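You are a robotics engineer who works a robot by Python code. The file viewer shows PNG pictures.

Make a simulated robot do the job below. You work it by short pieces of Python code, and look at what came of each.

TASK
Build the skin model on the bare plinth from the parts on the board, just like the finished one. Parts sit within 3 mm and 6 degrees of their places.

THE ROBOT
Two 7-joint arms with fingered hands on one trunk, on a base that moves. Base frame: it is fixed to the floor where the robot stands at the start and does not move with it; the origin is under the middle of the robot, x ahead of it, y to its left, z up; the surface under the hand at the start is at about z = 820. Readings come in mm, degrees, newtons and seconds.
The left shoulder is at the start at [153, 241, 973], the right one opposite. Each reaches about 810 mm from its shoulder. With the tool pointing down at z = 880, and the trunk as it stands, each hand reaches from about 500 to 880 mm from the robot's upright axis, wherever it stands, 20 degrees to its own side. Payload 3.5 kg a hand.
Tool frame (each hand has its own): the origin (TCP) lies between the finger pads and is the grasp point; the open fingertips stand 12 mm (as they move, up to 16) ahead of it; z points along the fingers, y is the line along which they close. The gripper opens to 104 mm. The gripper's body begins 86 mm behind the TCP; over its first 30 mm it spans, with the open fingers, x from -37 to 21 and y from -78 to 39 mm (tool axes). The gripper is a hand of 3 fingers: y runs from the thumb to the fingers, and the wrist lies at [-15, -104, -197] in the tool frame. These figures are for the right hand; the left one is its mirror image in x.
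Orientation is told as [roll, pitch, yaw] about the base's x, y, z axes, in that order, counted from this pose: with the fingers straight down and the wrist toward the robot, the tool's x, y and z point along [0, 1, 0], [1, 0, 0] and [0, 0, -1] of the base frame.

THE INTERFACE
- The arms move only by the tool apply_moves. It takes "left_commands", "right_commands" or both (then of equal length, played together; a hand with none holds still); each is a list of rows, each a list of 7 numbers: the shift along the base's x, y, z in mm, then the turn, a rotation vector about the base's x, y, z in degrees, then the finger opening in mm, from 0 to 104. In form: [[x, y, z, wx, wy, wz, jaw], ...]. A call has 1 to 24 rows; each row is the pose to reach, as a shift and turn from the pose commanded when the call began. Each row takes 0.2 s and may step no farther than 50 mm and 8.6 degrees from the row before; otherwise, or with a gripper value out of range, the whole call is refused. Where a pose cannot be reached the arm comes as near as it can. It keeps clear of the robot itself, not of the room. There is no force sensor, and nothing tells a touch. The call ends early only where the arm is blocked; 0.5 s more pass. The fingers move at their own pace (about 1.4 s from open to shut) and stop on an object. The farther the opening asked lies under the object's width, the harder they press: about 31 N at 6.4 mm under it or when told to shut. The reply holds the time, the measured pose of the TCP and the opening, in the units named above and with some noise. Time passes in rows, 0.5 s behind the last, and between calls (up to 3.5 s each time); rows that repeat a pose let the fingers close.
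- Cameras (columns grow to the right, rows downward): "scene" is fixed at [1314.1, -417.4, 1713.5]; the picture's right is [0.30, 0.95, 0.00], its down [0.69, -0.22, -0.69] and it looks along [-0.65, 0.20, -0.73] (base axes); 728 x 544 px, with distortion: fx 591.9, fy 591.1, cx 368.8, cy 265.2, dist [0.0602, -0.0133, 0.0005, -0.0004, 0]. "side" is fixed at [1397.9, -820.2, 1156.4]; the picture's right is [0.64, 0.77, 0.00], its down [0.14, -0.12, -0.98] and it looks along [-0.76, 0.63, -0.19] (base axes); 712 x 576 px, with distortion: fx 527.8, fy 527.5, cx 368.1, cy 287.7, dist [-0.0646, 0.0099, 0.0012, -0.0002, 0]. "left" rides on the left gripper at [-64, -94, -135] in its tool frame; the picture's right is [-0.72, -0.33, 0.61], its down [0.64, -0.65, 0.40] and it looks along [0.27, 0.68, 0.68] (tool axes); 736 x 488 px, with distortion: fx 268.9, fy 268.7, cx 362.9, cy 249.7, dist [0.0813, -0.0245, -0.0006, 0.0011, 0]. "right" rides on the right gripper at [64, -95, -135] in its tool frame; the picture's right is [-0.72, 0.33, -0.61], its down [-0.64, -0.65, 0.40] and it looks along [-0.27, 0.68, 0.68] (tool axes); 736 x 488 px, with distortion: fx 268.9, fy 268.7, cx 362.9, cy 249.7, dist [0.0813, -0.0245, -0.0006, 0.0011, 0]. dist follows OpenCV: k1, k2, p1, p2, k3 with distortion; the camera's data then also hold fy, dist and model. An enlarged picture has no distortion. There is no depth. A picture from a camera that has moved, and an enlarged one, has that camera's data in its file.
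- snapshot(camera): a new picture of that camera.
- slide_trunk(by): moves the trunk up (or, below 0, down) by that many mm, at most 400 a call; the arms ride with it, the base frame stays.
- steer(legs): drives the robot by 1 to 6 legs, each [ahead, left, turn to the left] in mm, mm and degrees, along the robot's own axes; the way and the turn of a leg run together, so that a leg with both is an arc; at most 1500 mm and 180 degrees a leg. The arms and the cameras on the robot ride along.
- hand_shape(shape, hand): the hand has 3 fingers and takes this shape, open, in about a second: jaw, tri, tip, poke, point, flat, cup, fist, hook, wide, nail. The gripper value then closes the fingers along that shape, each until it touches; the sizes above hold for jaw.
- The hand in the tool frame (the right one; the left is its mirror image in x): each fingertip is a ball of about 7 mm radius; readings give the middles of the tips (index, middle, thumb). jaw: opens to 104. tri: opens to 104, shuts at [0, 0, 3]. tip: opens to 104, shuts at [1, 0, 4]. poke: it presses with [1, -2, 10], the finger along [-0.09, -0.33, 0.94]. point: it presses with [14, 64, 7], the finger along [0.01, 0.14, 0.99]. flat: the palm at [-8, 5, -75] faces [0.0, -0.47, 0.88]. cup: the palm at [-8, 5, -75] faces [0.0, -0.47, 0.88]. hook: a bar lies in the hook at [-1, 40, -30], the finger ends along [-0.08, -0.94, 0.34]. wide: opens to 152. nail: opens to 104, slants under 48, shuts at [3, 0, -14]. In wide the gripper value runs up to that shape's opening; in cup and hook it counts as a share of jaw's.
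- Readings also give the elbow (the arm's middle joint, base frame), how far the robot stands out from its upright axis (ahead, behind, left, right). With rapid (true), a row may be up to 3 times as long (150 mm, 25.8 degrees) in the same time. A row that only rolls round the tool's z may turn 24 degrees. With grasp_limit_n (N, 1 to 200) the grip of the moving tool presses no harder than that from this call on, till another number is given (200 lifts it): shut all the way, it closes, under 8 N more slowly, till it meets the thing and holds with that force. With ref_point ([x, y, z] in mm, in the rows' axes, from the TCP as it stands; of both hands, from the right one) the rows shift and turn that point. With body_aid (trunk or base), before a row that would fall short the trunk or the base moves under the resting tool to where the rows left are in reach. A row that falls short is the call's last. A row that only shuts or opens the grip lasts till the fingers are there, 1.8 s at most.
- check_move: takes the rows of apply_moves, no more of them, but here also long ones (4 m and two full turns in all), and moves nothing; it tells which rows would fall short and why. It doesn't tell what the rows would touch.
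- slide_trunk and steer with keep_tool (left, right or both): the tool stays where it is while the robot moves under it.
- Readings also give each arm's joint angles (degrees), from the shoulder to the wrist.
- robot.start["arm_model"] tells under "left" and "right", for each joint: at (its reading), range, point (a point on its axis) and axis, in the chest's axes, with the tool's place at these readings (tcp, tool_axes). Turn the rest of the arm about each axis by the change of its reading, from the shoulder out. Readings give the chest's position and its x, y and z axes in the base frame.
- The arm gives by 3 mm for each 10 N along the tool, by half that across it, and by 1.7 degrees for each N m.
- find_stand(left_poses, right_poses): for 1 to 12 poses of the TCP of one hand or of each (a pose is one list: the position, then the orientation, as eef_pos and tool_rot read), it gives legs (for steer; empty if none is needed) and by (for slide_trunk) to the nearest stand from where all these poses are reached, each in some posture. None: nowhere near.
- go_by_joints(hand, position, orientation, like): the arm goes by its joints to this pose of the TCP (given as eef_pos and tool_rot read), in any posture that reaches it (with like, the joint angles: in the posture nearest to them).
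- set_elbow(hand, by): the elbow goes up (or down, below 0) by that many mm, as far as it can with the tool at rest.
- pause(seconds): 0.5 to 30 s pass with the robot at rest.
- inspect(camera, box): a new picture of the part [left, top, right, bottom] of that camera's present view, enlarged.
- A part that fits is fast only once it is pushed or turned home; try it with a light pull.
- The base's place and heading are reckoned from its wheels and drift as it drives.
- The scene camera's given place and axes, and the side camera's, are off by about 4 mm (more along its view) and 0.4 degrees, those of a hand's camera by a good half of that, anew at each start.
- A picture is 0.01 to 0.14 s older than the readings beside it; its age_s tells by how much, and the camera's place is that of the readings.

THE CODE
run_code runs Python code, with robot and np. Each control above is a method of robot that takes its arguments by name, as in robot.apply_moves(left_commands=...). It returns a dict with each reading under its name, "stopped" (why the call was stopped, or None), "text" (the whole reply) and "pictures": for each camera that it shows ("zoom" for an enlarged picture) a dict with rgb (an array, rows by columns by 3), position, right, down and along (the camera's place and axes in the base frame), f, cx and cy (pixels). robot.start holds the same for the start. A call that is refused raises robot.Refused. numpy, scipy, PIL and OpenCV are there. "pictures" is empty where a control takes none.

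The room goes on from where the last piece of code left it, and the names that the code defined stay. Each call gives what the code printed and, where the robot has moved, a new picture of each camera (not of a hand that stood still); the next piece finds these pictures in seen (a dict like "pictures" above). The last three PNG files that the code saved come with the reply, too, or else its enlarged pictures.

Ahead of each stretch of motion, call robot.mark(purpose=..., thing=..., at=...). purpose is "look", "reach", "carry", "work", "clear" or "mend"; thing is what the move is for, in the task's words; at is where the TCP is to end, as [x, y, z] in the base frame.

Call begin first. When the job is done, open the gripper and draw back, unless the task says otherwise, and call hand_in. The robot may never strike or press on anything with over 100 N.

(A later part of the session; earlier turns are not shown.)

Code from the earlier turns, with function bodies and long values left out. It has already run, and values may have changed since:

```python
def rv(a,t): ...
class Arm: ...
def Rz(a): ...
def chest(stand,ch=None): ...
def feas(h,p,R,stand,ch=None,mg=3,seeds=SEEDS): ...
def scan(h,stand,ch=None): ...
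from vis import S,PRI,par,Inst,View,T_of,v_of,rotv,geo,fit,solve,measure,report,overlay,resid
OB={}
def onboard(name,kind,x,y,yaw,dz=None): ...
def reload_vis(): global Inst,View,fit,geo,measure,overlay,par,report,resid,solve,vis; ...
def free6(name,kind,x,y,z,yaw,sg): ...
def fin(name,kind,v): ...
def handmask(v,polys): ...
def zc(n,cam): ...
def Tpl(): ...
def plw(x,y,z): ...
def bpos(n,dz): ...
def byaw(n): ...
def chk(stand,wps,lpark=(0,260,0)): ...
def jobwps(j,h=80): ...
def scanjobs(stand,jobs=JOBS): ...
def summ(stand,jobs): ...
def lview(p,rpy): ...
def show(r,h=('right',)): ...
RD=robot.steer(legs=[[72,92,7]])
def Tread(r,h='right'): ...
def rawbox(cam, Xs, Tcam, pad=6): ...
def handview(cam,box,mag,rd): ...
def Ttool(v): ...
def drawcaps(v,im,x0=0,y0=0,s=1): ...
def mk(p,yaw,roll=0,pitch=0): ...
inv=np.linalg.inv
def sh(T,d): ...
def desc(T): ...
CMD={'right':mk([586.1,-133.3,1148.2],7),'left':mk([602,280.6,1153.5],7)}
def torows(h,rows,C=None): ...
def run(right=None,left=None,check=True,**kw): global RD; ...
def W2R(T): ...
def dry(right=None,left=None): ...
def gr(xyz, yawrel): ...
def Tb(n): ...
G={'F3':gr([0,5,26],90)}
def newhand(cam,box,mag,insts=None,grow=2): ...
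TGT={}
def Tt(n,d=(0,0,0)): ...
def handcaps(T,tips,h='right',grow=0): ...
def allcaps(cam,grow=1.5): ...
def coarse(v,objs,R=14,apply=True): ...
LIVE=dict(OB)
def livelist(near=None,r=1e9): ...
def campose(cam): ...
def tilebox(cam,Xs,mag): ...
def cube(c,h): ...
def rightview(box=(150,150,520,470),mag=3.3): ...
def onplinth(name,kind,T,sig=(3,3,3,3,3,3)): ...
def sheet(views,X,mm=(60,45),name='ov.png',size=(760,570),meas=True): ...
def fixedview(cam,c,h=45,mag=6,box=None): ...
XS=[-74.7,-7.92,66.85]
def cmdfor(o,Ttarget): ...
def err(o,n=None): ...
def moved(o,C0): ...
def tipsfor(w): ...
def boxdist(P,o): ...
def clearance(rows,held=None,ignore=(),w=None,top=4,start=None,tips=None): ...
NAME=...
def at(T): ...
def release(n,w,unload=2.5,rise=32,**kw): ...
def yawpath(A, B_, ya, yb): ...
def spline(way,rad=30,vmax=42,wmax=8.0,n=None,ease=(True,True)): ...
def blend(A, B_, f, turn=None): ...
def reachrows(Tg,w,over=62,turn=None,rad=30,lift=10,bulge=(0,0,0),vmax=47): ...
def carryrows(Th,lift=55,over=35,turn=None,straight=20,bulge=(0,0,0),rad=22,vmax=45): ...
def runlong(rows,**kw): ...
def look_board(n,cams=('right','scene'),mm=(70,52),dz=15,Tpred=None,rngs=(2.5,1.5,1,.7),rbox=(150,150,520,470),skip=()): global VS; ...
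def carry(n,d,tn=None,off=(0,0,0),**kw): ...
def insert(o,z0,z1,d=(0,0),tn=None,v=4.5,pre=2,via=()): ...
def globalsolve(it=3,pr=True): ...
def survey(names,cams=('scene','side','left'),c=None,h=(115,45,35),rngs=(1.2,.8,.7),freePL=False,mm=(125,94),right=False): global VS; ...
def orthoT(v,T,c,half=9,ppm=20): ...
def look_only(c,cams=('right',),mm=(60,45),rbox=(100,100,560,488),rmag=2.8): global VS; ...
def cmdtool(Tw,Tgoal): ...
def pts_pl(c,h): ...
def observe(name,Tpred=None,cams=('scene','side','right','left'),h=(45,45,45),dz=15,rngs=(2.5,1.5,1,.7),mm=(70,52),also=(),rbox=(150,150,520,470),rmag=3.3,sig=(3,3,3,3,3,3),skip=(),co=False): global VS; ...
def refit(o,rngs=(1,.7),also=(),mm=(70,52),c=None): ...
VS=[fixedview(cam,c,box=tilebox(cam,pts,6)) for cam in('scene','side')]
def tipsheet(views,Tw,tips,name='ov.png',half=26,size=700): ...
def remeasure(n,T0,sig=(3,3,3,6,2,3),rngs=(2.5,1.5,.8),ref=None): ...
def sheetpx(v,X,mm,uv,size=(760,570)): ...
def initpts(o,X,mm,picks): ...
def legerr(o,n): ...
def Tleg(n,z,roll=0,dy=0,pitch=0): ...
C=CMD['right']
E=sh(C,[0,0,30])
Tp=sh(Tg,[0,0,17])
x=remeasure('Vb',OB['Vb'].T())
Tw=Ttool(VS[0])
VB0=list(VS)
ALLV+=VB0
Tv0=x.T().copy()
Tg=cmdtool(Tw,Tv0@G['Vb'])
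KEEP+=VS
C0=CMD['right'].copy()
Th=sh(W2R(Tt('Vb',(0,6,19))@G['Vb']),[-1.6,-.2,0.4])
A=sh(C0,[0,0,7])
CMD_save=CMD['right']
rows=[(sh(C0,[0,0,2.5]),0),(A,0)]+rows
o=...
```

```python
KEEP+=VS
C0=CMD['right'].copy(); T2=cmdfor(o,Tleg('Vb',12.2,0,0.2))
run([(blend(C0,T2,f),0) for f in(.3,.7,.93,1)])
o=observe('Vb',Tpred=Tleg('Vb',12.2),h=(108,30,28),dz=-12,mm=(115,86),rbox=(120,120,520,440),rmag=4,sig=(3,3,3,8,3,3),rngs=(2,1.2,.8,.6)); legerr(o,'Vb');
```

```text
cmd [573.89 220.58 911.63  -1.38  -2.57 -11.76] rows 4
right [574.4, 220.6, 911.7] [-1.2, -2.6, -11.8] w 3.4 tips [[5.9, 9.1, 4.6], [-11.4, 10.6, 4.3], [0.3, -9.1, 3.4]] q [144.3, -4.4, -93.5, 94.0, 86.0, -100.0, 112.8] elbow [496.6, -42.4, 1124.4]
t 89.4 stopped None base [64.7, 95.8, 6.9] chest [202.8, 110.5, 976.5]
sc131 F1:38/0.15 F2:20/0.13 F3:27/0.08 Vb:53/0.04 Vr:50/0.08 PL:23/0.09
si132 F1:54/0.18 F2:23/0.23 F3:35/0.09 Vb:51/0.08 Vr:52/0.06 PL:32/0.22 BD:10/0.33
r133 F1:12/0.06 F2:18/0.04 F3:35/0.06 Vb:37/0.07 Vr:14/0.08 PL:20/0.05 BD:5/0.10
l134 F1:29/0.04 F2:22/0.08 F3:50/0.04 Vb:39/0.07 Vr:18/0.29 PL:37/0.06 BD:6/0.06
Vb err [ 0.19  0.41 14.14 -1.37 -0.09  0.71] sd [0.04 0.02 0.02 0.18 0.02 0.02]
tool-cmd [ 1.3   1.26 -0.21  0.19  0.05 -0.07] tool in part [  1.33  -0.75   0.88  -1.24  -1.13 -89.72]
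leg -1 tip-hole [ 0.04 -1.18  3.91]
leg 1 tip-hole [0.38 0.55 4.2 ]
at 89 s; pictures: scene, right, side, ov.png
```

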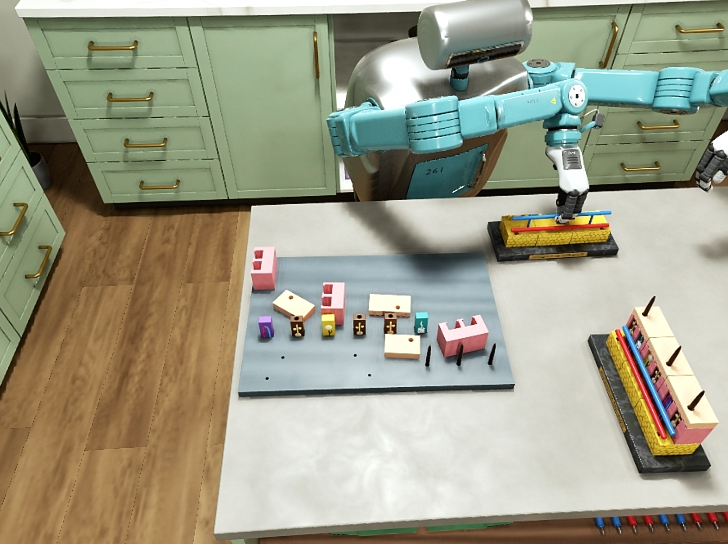

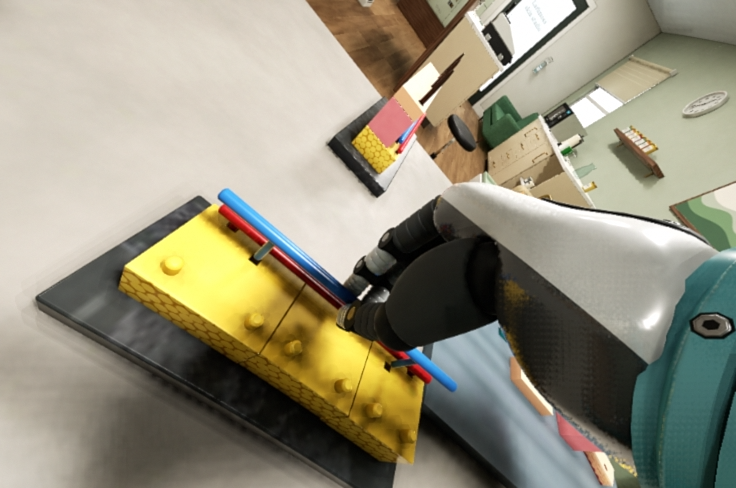

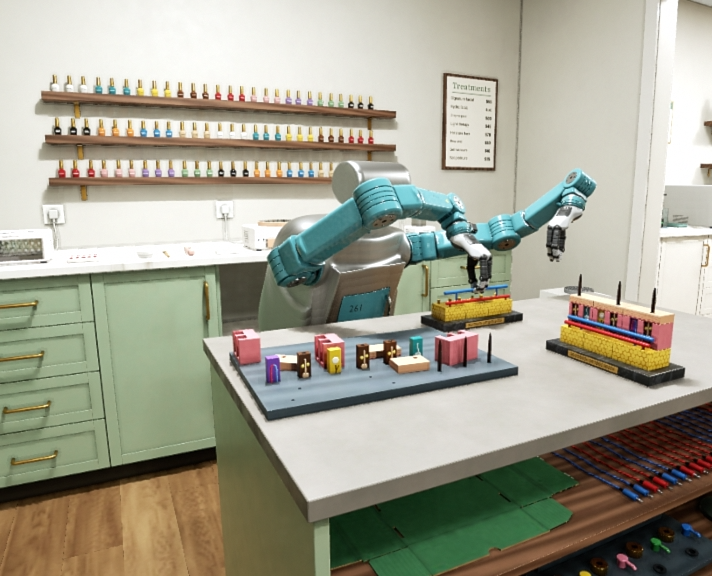

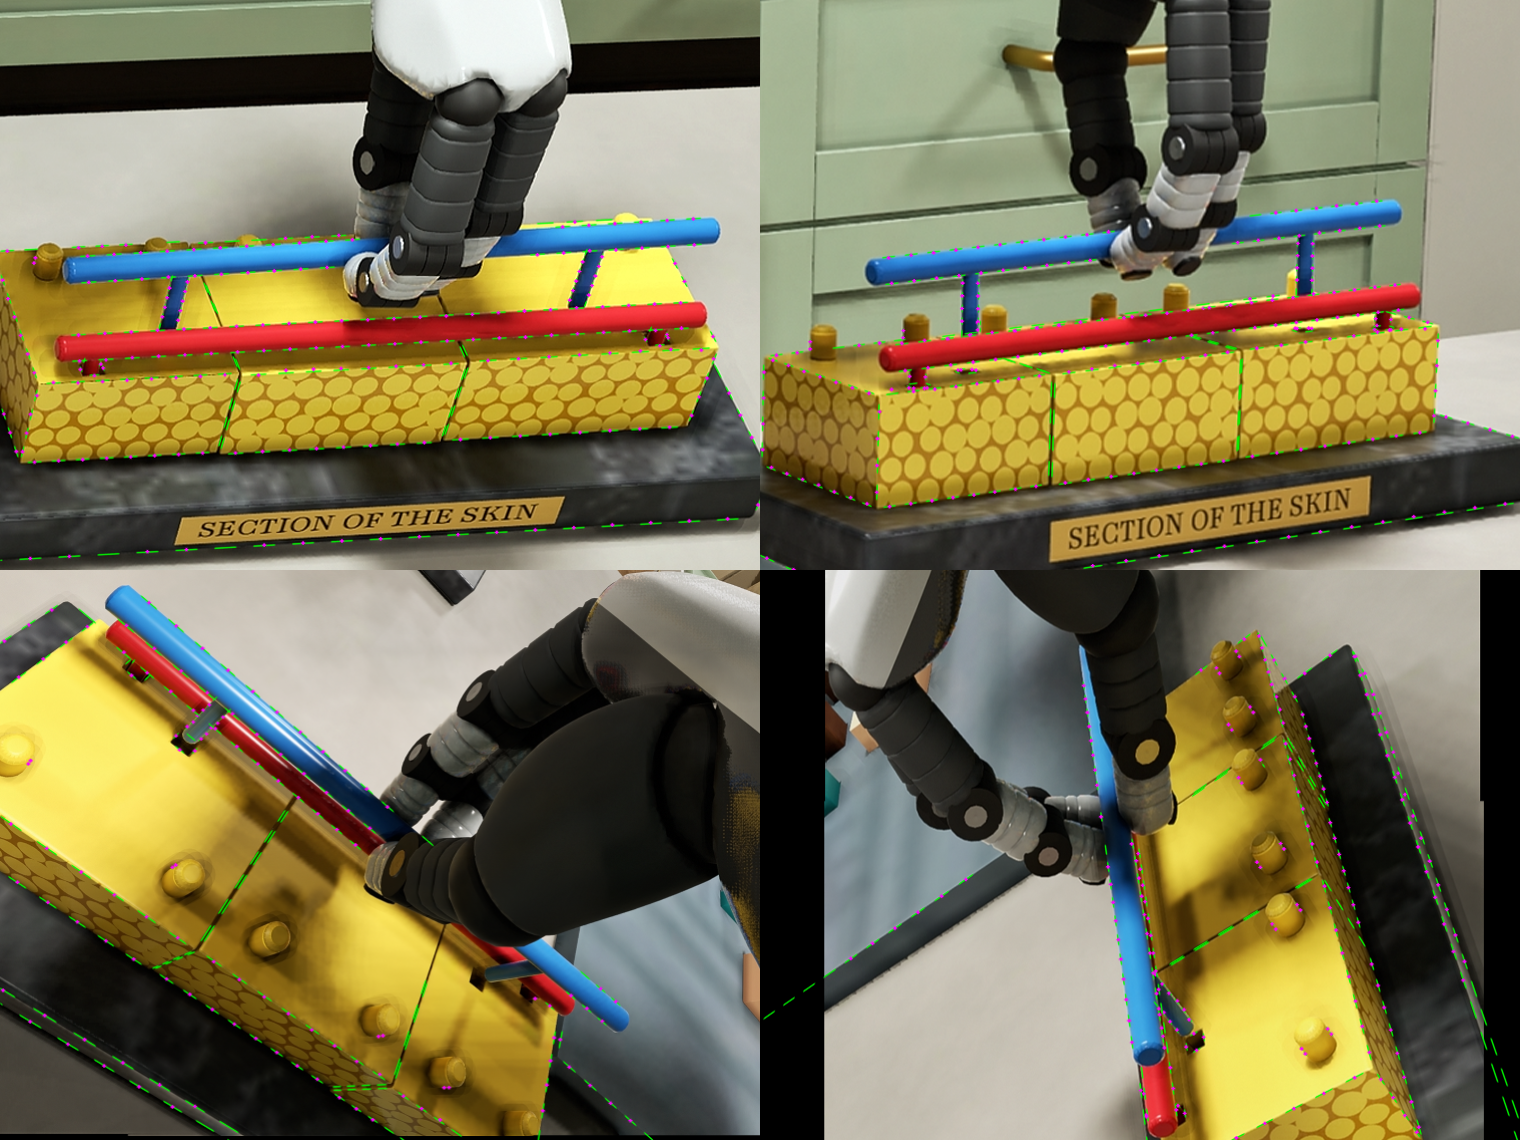

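```python
KEEP+=VS
C0=CMD['right'].copy(); T1=cmdfor(o,Tleg('Vb',12.3,-0.5,0.15)); T2=cmdfor(o,Tleg('Vb',7.5,-0.5,0.15))
run([(blend(C0,T1,.7),0),(T1,0)]+[(blend(T1,T2,f),0) for f in(.25,.55,.85,1)])
o=observe('Vb',Tpred=Tleg('Vb',7.8,-.5),h=(108,30,28),dz=-12,mm=(115,86),rbox=(120,120,520,440),rmag=4,sig=(3,3,3,8,3,3),rngs=(2.5,1.5,.8,.6)); legerr(o,'Vb');
```

```text
cmd [573.87 220.4  904.99  -1.45  -1.69 -12.47] rows 6
right [574.8, 221.1, 905.7] [-1.5, -2.1, -12.4] w 3.4 tips [[5.9, 9.1, 4.6], [-10.5, 9.3, 3.8], [0.3, -9.1, 3.4]] q [143.5, -4.6, -93.9, 93.8, 86.1, -100.1, 113.2] elbow [496.9, -41.1, 1121.6]
t 90.8 stopped None base [64.7, 95.8, 6.9] chest [202.8, 110.6, 976.5]
sc136 F1:40/0.14 F2:20/0.11 F3:29/0.09 Vb:47/0.04 Vr:44/0.07 PL:24/0.06
si137 F1:53/0.17 F2:23/0.21 F3:35/0.07 Vb:45/0.07 Vr:52/0.05 PL:32/0.21 BD:10/0.35
r138 F1:14/0.03 F2:18/0.06 F3:32/0.07 Vb:35/0.08 Vr:13/0.11 PL:20/0.02 BD:5/0.08
l139 F1:27/0.03 F2:22/0.08 F3:52/0.04 Vb:34/0.11 Vr:5/0.25 PL:46/0.06 BD:5/0.10
Vb err [-0.51  0.23  7.7  -0.33  0.96 -0.07] sd [0.04 0.02 0.02 0.23 0.02 0.02]
tool-cmd [ 1.27  0.52 -0.01 -0.14 -0.33  0.17] tool in part [  1.1   -0.69   0.92  -0.61  -1.69 -89.44]
leg -1 tip-hole [-1.18  0.05 -1.39]
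leg 1 tip-hole [-0.86  0.03 -3.4 ]
at 91 s; pictures: scene, right, side, ov.png
```

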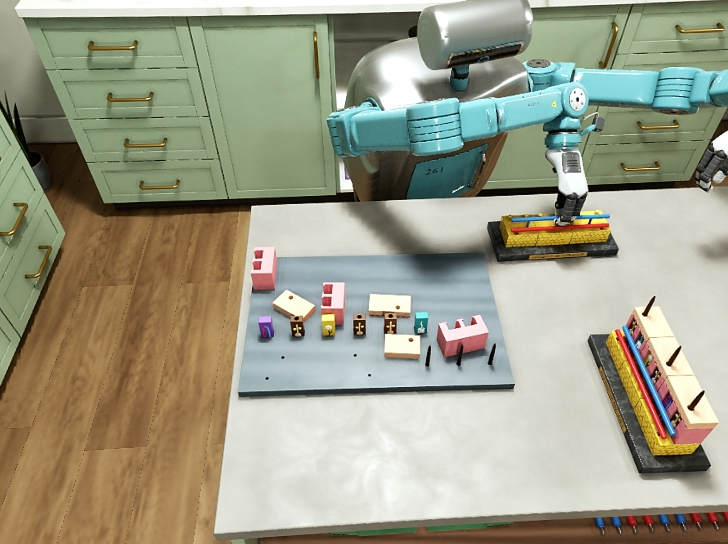

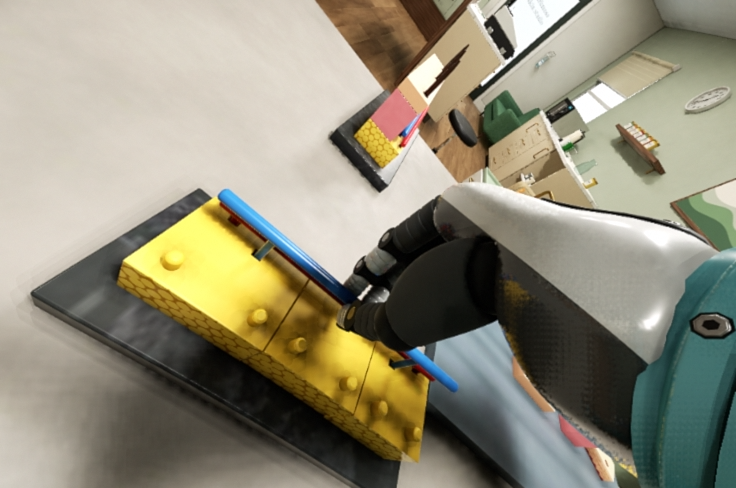

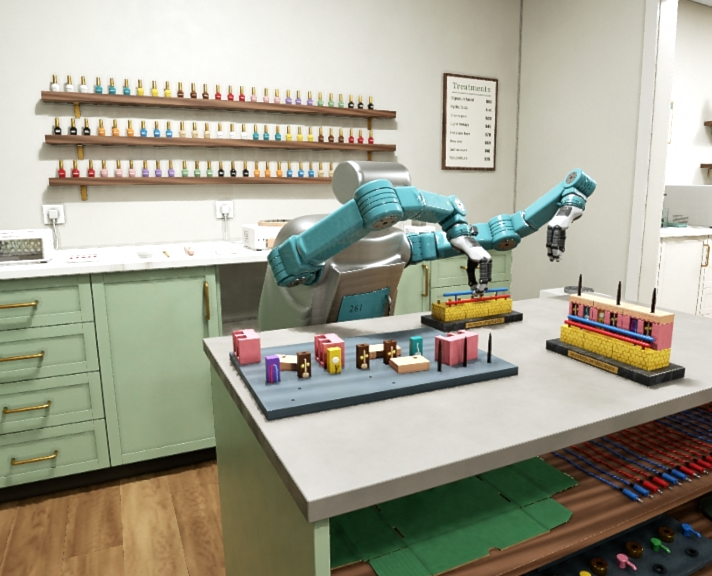

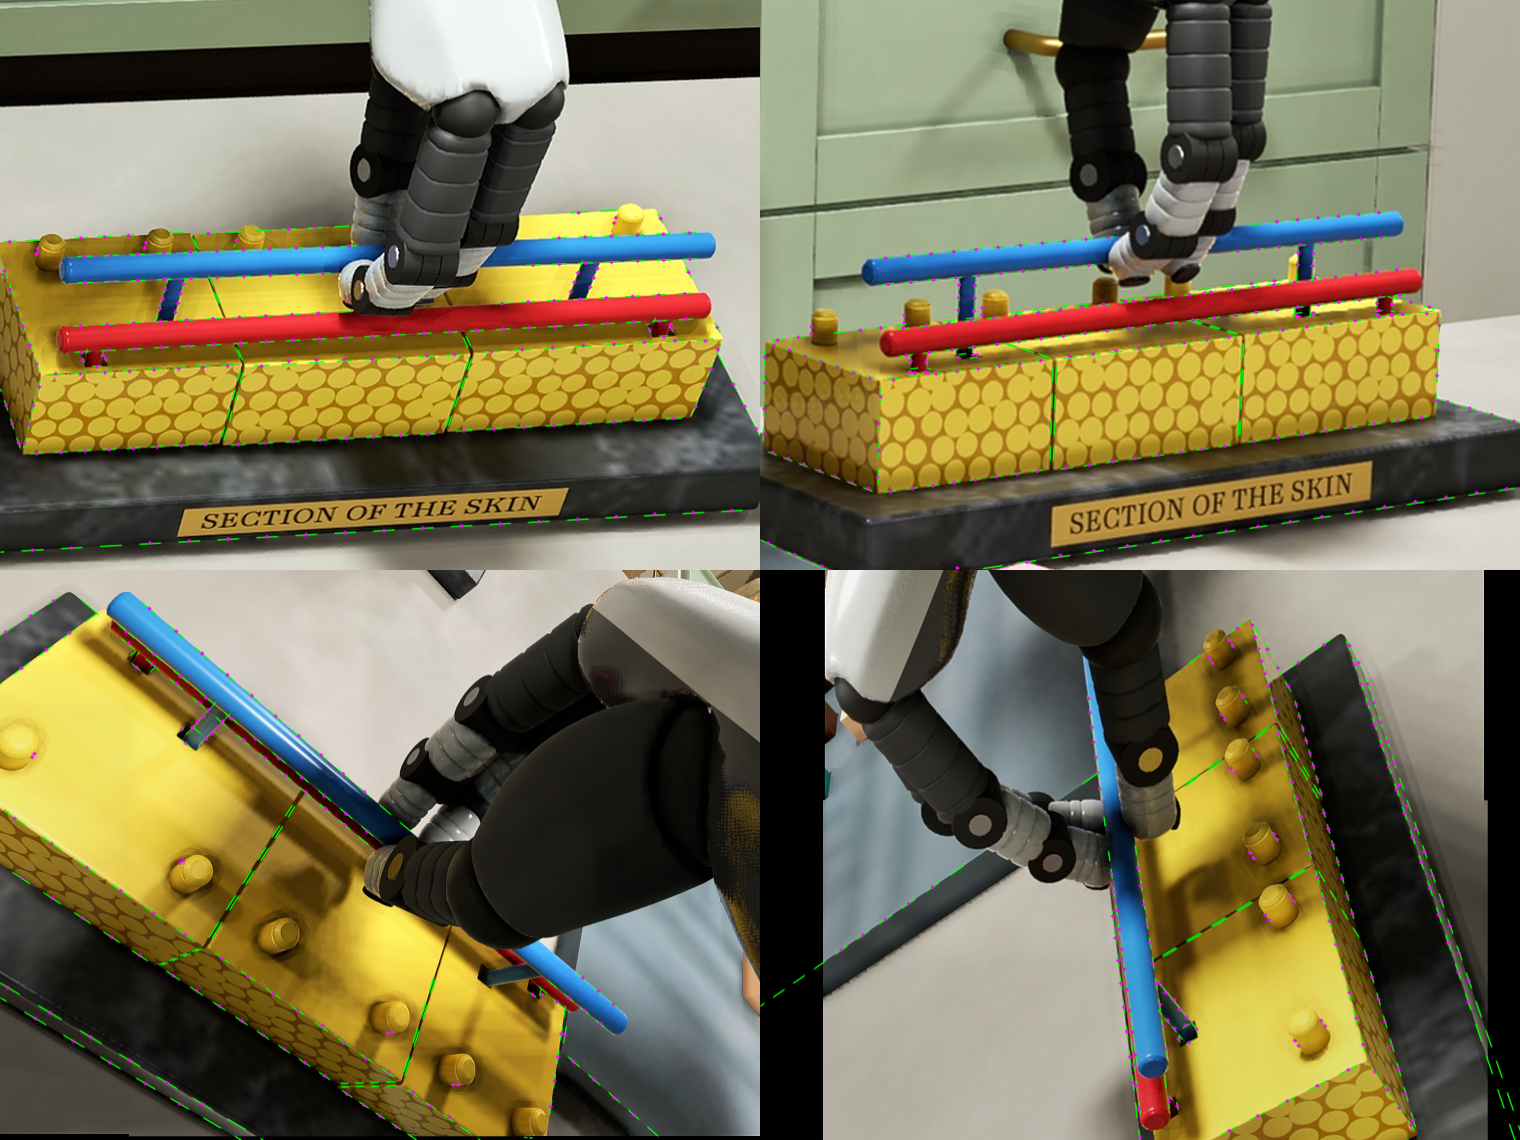

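```python
KEEP+=VS
C0=CMD['right'].copy(); T1=cmdfor(o,Tleg('Vb',4.6,0,0.1))
run([(blend(C0,T1,f),0) for f in(.3,.7,1)])
C=CMD['right']; E=sh(C,[0,0,26]); robot.mark(purpose='clear',thing=NAME['Vb'],at=at(E))
run([(C,22)]+spline([(C,22),(E,40)],vmax=18,ease=(True,False)))
o=observe('Vb',Tpred=Tt('Vb',(0,0,.5)),h=(108,30,28),dz=-8,mm=(115,86),rbox=(120,120,520,440),rmag=3,sig=(3,3,3,3,3,3),rngs=(3,2,1.2,.8,.6),also=['Vr'])
```

```text
cmd [574.11 220.85 901.9   -0.49  -1.37 -12.42] rows 3
right [574.5, 219.8, 900.0] [-0.6, -1.5, -12.3] w 3.4 tips [[5.9, 9.1, 4.6], [-10.5, 9.3, 3.8], [0.3, -9.1, 3.4]] q [142.9, -3.9, -93.9, 94.6, 85.5, -99.2, 114.0] elbow [500.3, -47.5, 1118.9]
t 91.8 stopped None base [64.7, 95.8, 6.9] chest [202.8, 110.4, 976.5]
cmd [574.11 220.85 927.9   -0.49  -1.37 -12.42] rows 4
right [574.5, 220.6, 928.5] [-0.6, -1.5, -12.3] w 35.0 tips [[6.2, 27.0, 4.3], [-10.2, 26.2, 3.8], [-0.5, -27.2, 4.5]] q [144.8, -3.8, -91.5, 92.2, 87.1, -101.2, 111.2] elbow [492.0, -48.1, 1128.5]
t 97.9 stopped None base [64.7, 95.8, 6.9] chest [202.9, 110.5, 976.5]
sc141 F1:42/0.36 F2:24/0.15 F3:28/0.11 Vb:41/0.04 Vr:50/0.05 PL:25/0.10
si142 F1:53/0.27 F2:22/0.34 F3:35/0.14 Vb:50/0.08 Vr:52/0.02 PL:33/0.29 BD:10/0.20
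r143 F1:11/0.10 F2:17/0.20 F3:33/0.09 Vb:33/0.08 Vr:15/0.08 PL:20/0.04 BD:4/0.20
l144 F1:33/0.40 F2:23/0.09 F3:52/0.06 Vb:57/0.07 Vr:24/0.52 PL:40/0.07 BD:5/0.13
Vb err [-0.75 -1.81 -0.15  3.25 -0.04  0.15] sd [0.05 0.03 0.03 0.27 0.02 0.02]
   Vr err [-0.38 -0.2  -0.15  0.28  0.02  0.15]
tool-cmd [ 1.31  0.47 -0.13 -0.03 -0.22  0.02] tool in part [  1.83   2.95  31.41  -0.56  -4.83 -89.74]
at 98 s; pictures: scene, right, side, ov.png
```

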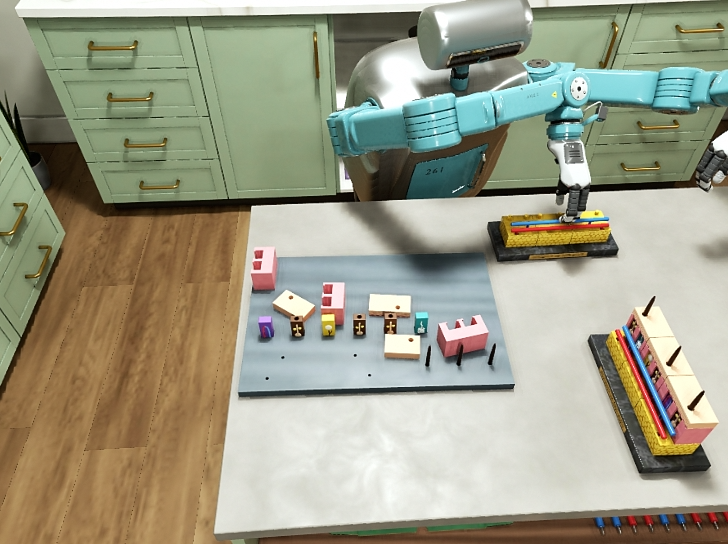

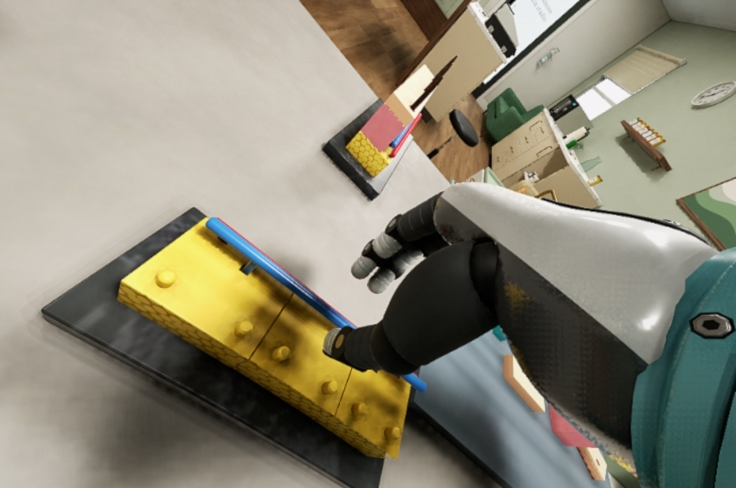

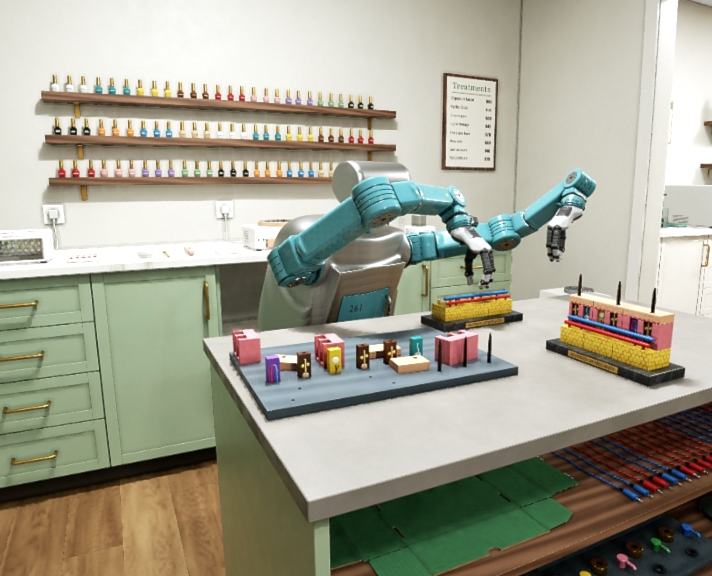

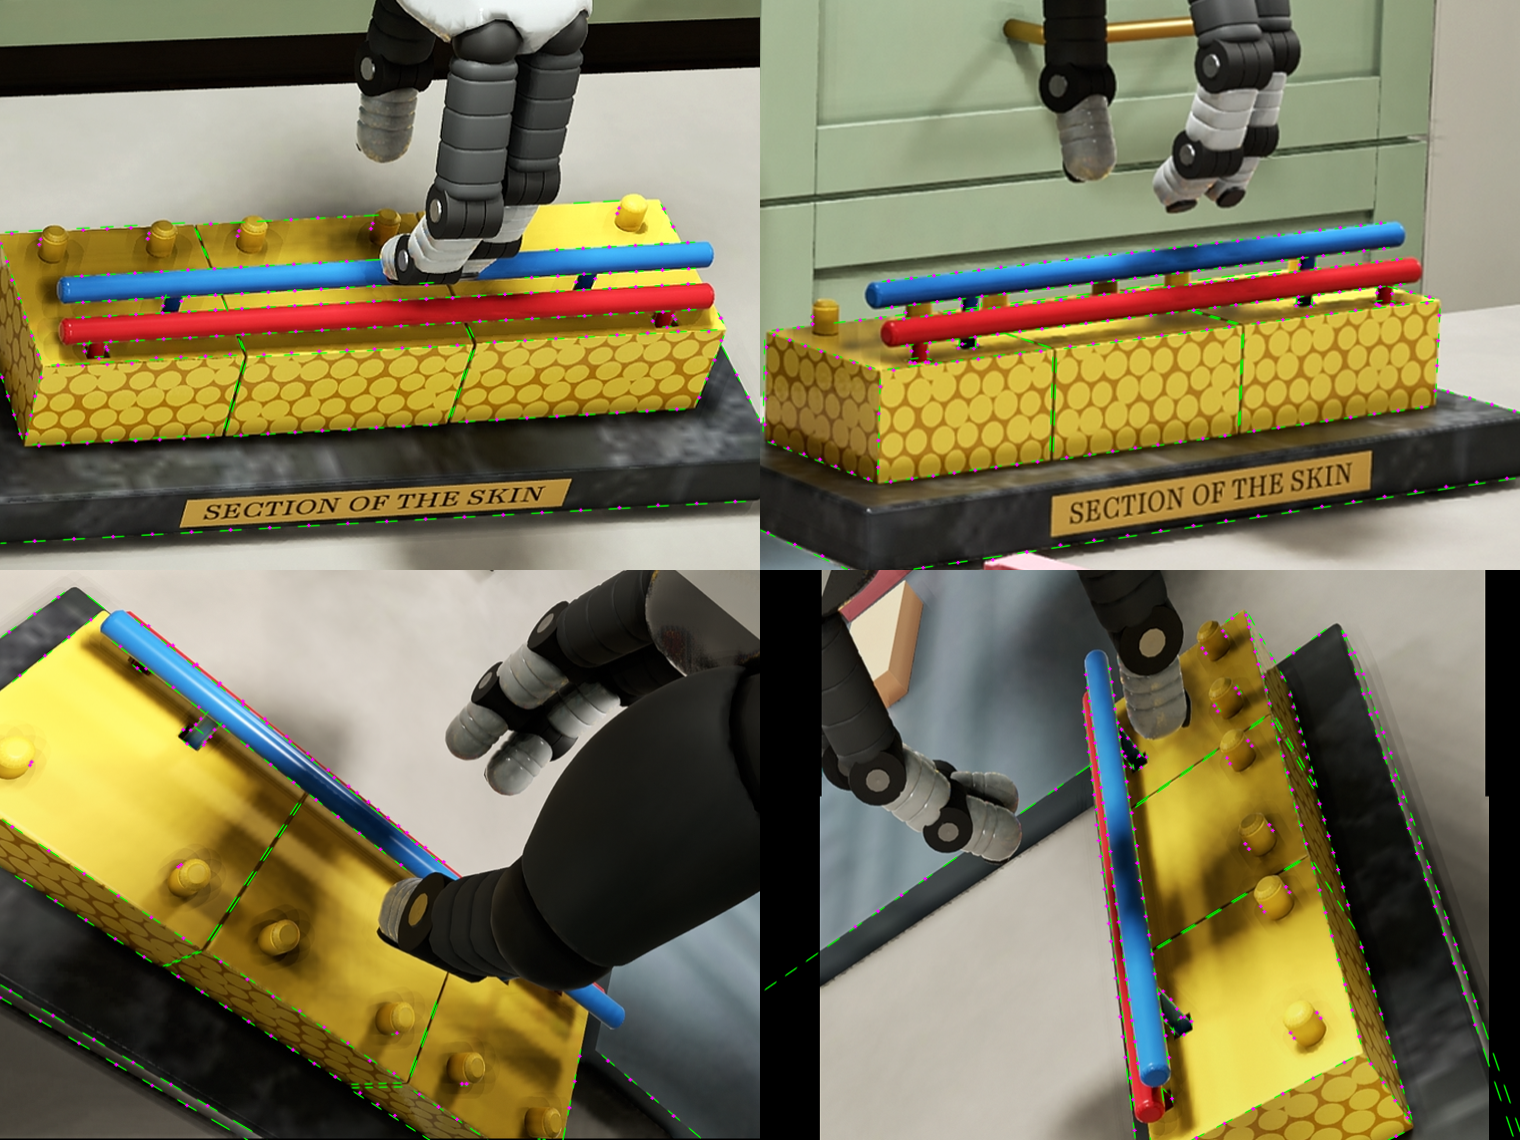

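```python
KEEP+=VS
for n in('F1','F2','F3'):
    old=LIVE[n]; x=onplinth(n,old.kind,old.T(),(1.5,1.5,.3,.3,.3,1.5))
    for v in VS: v.insts=[x if y is old else y for y in v.insts]; v.m.pop(old,None)
refit(o,(1.2,.8,.6),also=['F1','F2','F3','Vr'],mm=(115,86))
G['D3']=gr([0,0.5,40],90); Tg=sh(W2R(Tb('D3')@G['D3']),[-.7,-.5,0]); rows=reachrows(Tg,92,over=60)+[(Tg,0)]; clearance(rows[:-1],top=6); print(len(rows),desc(Tg)); dry(rows)
```

```text
sc141 Vb:41/0.04 Vr:50/0.07 PL:25/0.08 F1:42/0.10 F2:23/0.08 F3:28/0.09
si142 Vb:51/0.08 Vr:52/0.05 PL:33/0.30 BD:10/0.24 F1:53/0.11 F2:21/0.04 F3:35/0.11
r143 Vb:31/0.10 PL:20/0.03 BD:4/0.12 F1:12/0.07 F2:14/0.04 F3:33/0.04
l144 Vb:58/0.09 Vr:24/0.31 PL:40/0.05 BD:5/0.10 F1:32/0.05 F2:20/0.08 F3:52/0.03
Vb err [-0.66 -1.83 -0.16  3.   -0.    0.2 ] sd [0.07 0.04 0.04 0.24 0.02 0.02]
   F1 err [ 0.13 -0.42  0.46 -0.09 -0.2  -0.43]
   F2 err [ 0.02 -0.74  0.31 -0.78  0.16 -0.07]
   F3 err [-0.39 -0.    0.44 -0.33  0.1   0.24]
   Vr err [-0.4  -0.32 -0.1   0.32  0.02  0.16]
tool-cmd [ 1.39  0.6  -0.32 -0.06 -0.22  0.06] tool in part [  1.87   2.77  31.26  -0.55  -4.58 -89.75]
clearance [('hand-D3', 5.6, 14), ('hand-H1', 11.0, 15), ('hand-E1', 21.2, 15), ('hand-It', 21.8, 15), ('hand-Vb', 26.5, 3), ('hand-BD', 28.8, 15)]
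16 [759.87 -70.86 877.51  -0.02  -0.01 -92.41]
every row is in reach
right fingertips at the last pose, as now bent (base frame): [[765.0, -99.0, 873.0], [748.0, -98.0, 873.0], [761.0, -44.0, 873.0]]
at 98 s; pictures: scene, side, ov.png
```

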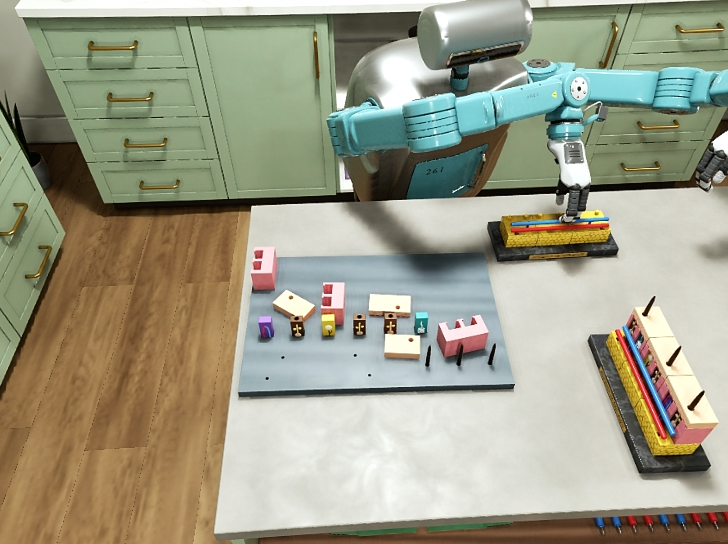

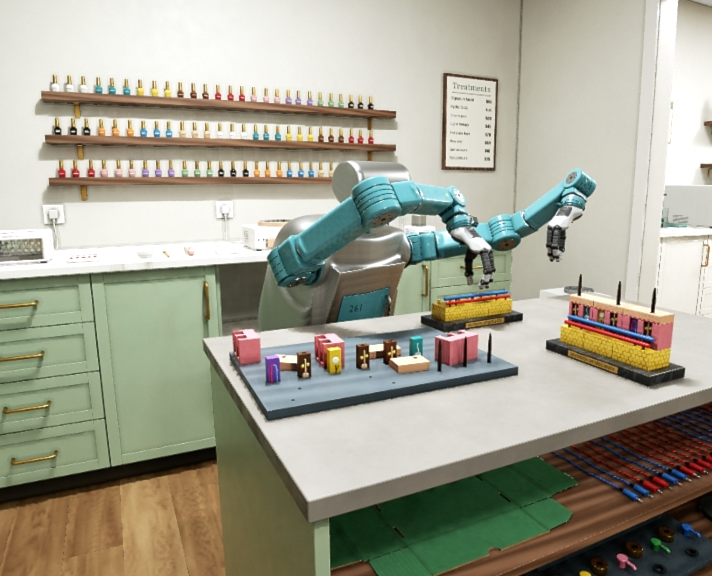

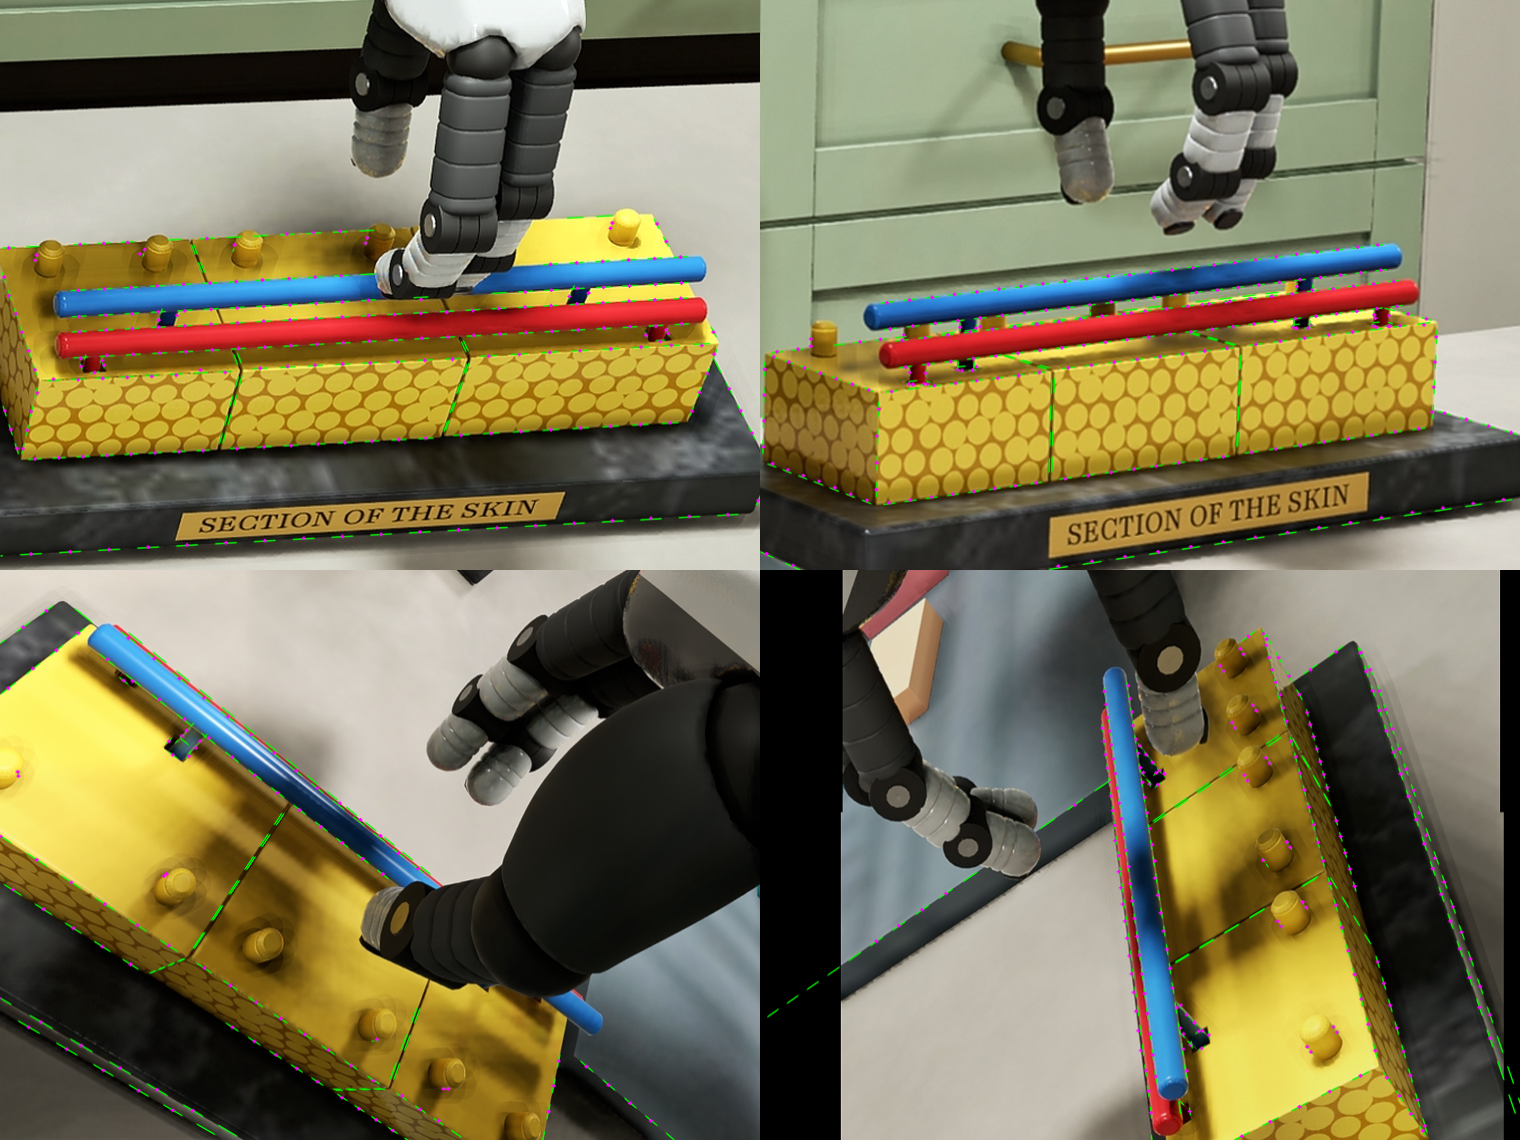

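```python
def precheck(Tg,Tp,turn,mid=None,over=60):
    C=CMD['right']; A=sh(Tg,[0,0,over]); B_=sh(Tp,[0,0,over])
    seq=([mid] if mid is not None else [])+[A,Tg,A]+[blend(A,B_,f,turn) for f in(.25,.5,.75)]+[B_,Tp,B_]
    t=robot.check_move(right_commands=torows('right',[(T,60) for T in seq]))['text']; print(t.split('\n')[0]); return 'every row' in t
Tp=W2R(Tt('D3')@G['D3'])
if precheck(Tg,Tp,169.6):
    robot.mark(purpose='reach',thing=NAME['D3'],at=at(Tg))
    run(rows,grasp_limit_n=18)
    G['D3']=look_board('D3',('right','scene','side'),dz=24); KEEP+=VS
```

```text
every row is in reach
cmd [759.87 -70.86 877.51  -0.02  -0.01 -92.41] rows 16
right [760.3, -70.5, 876.9] [-0.1, 0.1, -92.5] w 75.2 tips [[5.4, 42.0, 4.1], [-11.1, 43.7, 4.2], [0.8, -45.0, 3.3]] q [139.7, 13.6, -121.9, 58.7, 98.5, -110.6, 131.7] elbow [529.4, -138.8, 1082.7]
t 102.6 stopped None base [64.7, 95.8, 6.9] chest [205.9, 111.1, 970.0]
r149 D3:50/0.05 E1:13/0.07 It:2/0.18 H1:17/0.04 H2:16/0.17 H3:16/0.10 BD:30/0.06
sc150 D3:52/0.07 E1:26/0.07 E3:10/0.04 It:19/0.12 H1:16/0.11 H2:16/0.11 H3:16/0.10 BD:9/0.01
si151 D3:48/0.15 E1:36/0.12 E3:3/0.02 It:15/0.08 H1:14/0.11 H2:14/0.01 H3:14/0.06 PL:36/0.35 BD:24/0.04
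D3 moved [-0.81  0.15  0.1  -0.22  0.19 -0.41]
tool-cmd [ 0.44 -1.   -0.63 -0.08 -0.04 -0.18] tool in part [ 2.18  0.02 39.28  0.14 -0.23  0.24]
at 103 s; pictures: scene, right, side, ov.png
```

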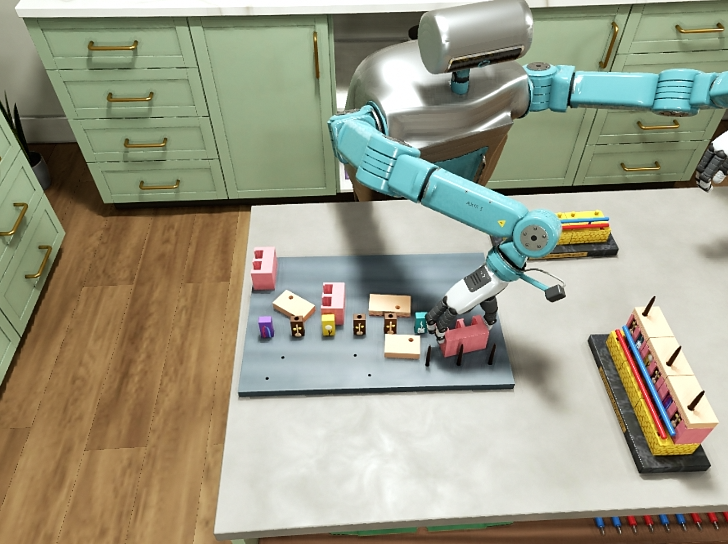

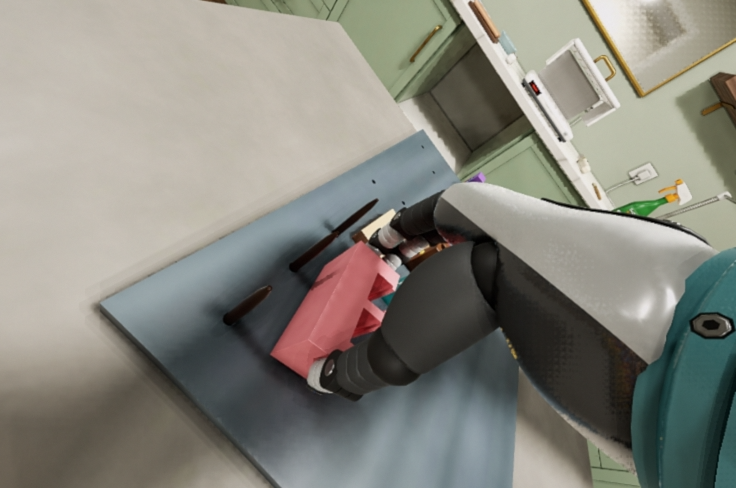

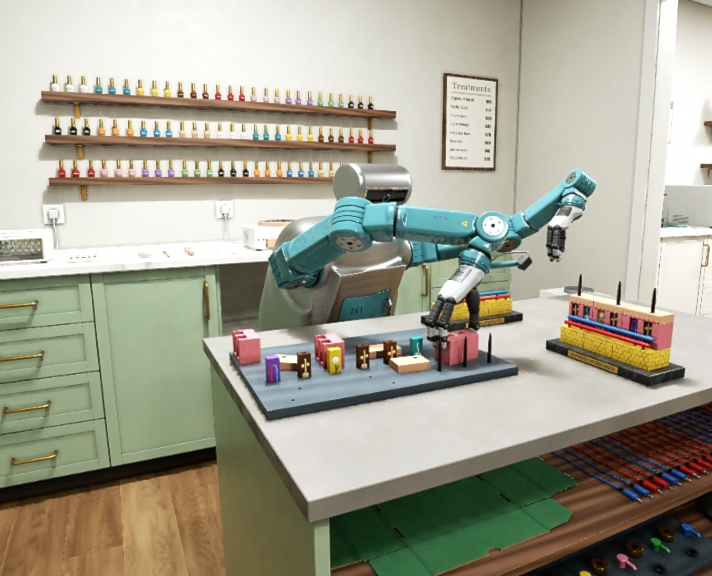

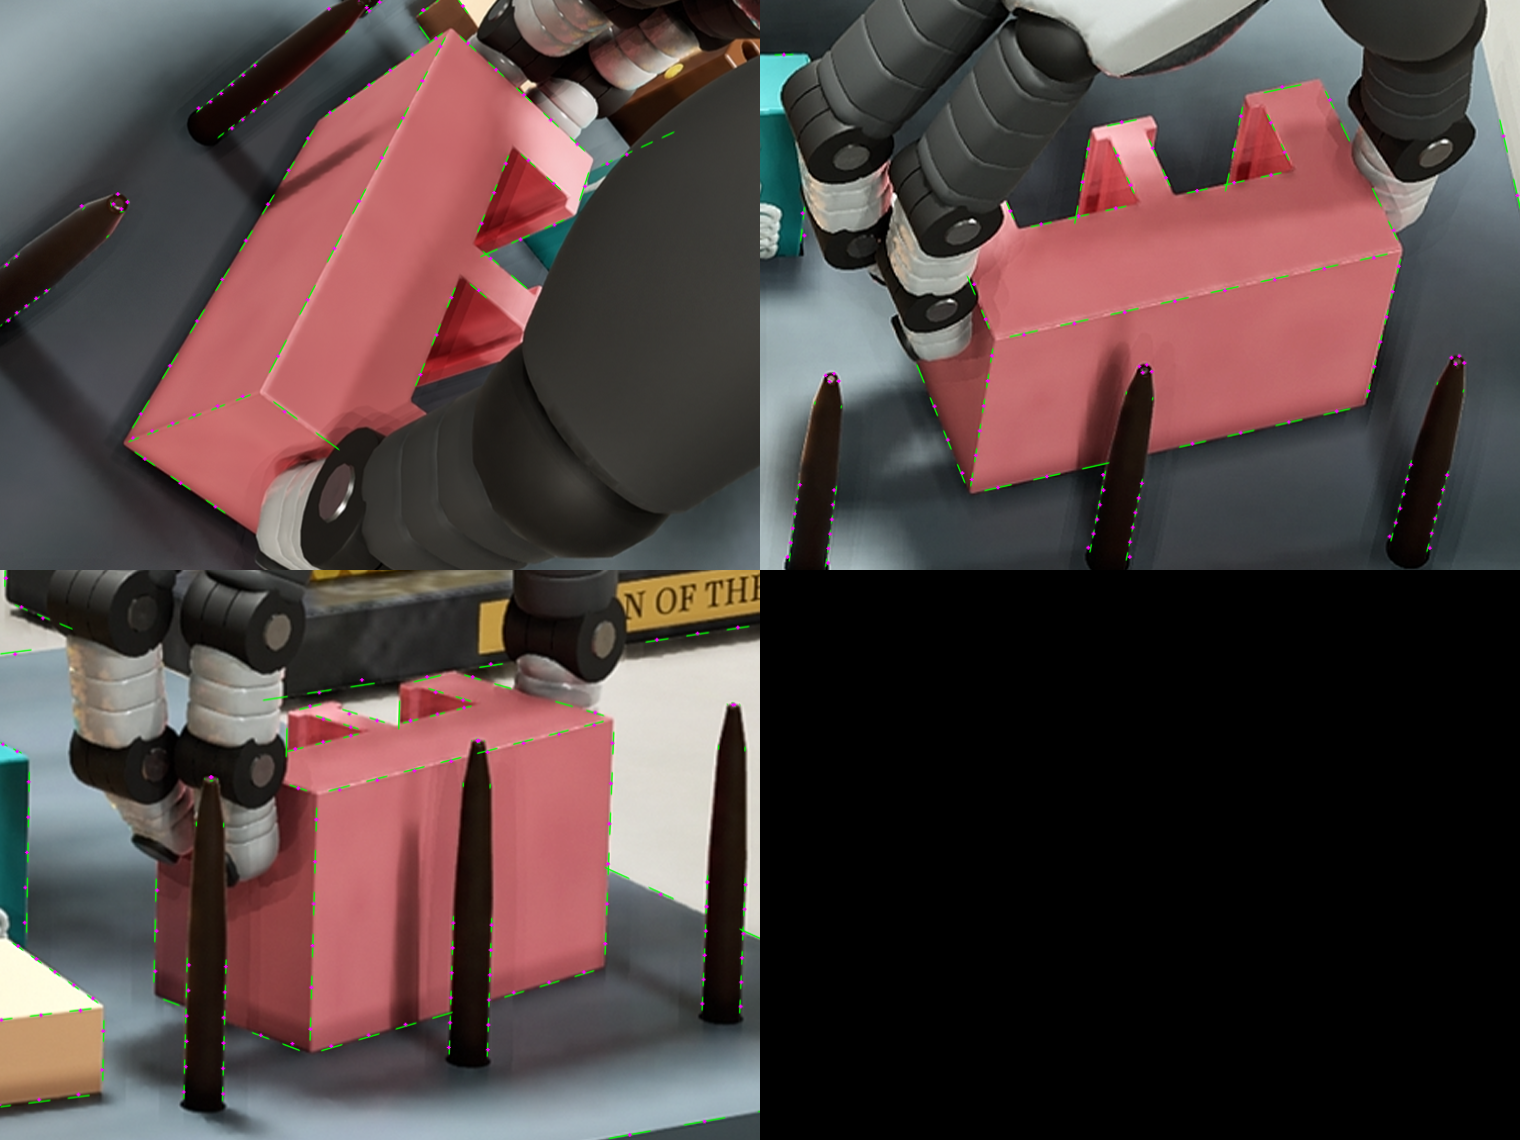

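```python
for i in range(3):
    e_=err(LIVE['F%d'%(i+1)]); TGT['D%d'%(i+1)]=[XS[i]+e_[0]-np.radians(e_[5])*19,10.2+e_[1],34.3]
print(TGT)
Th,rows=carry('D3',(0,3,16.5),off=(1.2,1.2,-1.2),lift=78,over=34,straight=45,turn=169.6,bulge=(0,0,0)); print(len(rows))
runlong(rows)
o=observe('D3',Tpred=Tt('D3',(0,3,16.5)),dz=20)
```

```text
{'F1': [-74.7, 0.15, 0], 'D1': [np.float64(-74.43274851787889), np.float64(9.78292432694867), 34.3], 'E1': [-74.7, 10.15, 82], 'F2': [-7.92, 0.15, 0], 'D2': [np.float64(-7.880569239371875), np.float64(9.463339035793194), 34.3], 'E2': [-7.92, 10.15, 82], 'F3': [66.85, 0.15, 0], 'D3': [np.float64(66.38039402026698), np.float64(10.19538217248272), 34.3], 'E3': [66.85, 10.15, 82], 'Vr': [-0.04, -24.15, 43.4], 'Vb': [-0.1, -15.0, 53.4]}
clearance [('part-Vb', 7.0, 27), ('part-F3', 12.3, 27), ('part-F2', 12.8, 27), ('part-BD', 14.0, 2), ('hand-H1', 15.7, 1)]
27
cmd [649.48 130.88 962.57   0.07  -0.11   1.9 ] rows 15
right [653.5, 130.6, 963.8] [0.1, -0.1, 2.0] w 73.9 tips [[5.4, 42.0, 4.1], [-11.0, 42.4, 4.2], [0.8, -45.0, 3.3]] q [152.8, 18.0, -100.0, 97.6, 91.0, -83.5, 83.3] elbow [489.6, -165.2, 1147.0]
t 106.1 stopped None base [64.7, 95.8, 6.9] chest [205.2, 112.3, 969.2]
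cmd [561.08 292.45 934.23   0.13  -0.21  77.42] rows 12
right [562.0, 292.3, 934.1] [0.0, -0.3, 77.6] w 74.0 tips [[5.4, 42.0, 4.1], [-11.0, 42.4, 4.2], [-1.3, -44.9, 2.3]] q [134.5, 4.9, -83.7, 85.9, 102.2, -62.9, 14.9] elbow [532.5, -86.5, 1076.0]
t 109.0 stopped None base [64.7, 95.8, 6.9] chest [206.5, 112.5, 967.7]
sc153 F1:3/0.11 F2:24/0.10 F3:24/0.07 D3:75/0.08 Vb:40/0.02 Vr:39/0.05 PL:3/0.04
si154 F1:46/0.13 F2:22/0.07 F3:35/0.17 D3:64/0.13 Vb:49/0.06 Vr:52/0.04 PL:21/0.26 BD:1/0.33
r155 F2:11/0.21 F3:20/0.14 D3:51/0.06 Vb:7/0.04 Vr:3/0.26 PL:28/0.06
l156 F1:27/0.05 F2:10/0.11 F3:39/0.15 D3:36/0.06 Vb:2/0.00 Vr:4/0.08 PL:50/0.04 BD:4/0.04
D3 err [-0.63  2.85 16.36 -0.65 -0.22  0.21] sd [0.05 0.03 0.03 0.04 0.05 0.03]
tool-cmd [ 0.43  0.93 -1.21 -0.07 -0.07  0.09] tool in part [ 2.53  0.4  39.41  0.72 -0.08  0.11]
at 109 s; pictures: scene, right, side, ov.png
```

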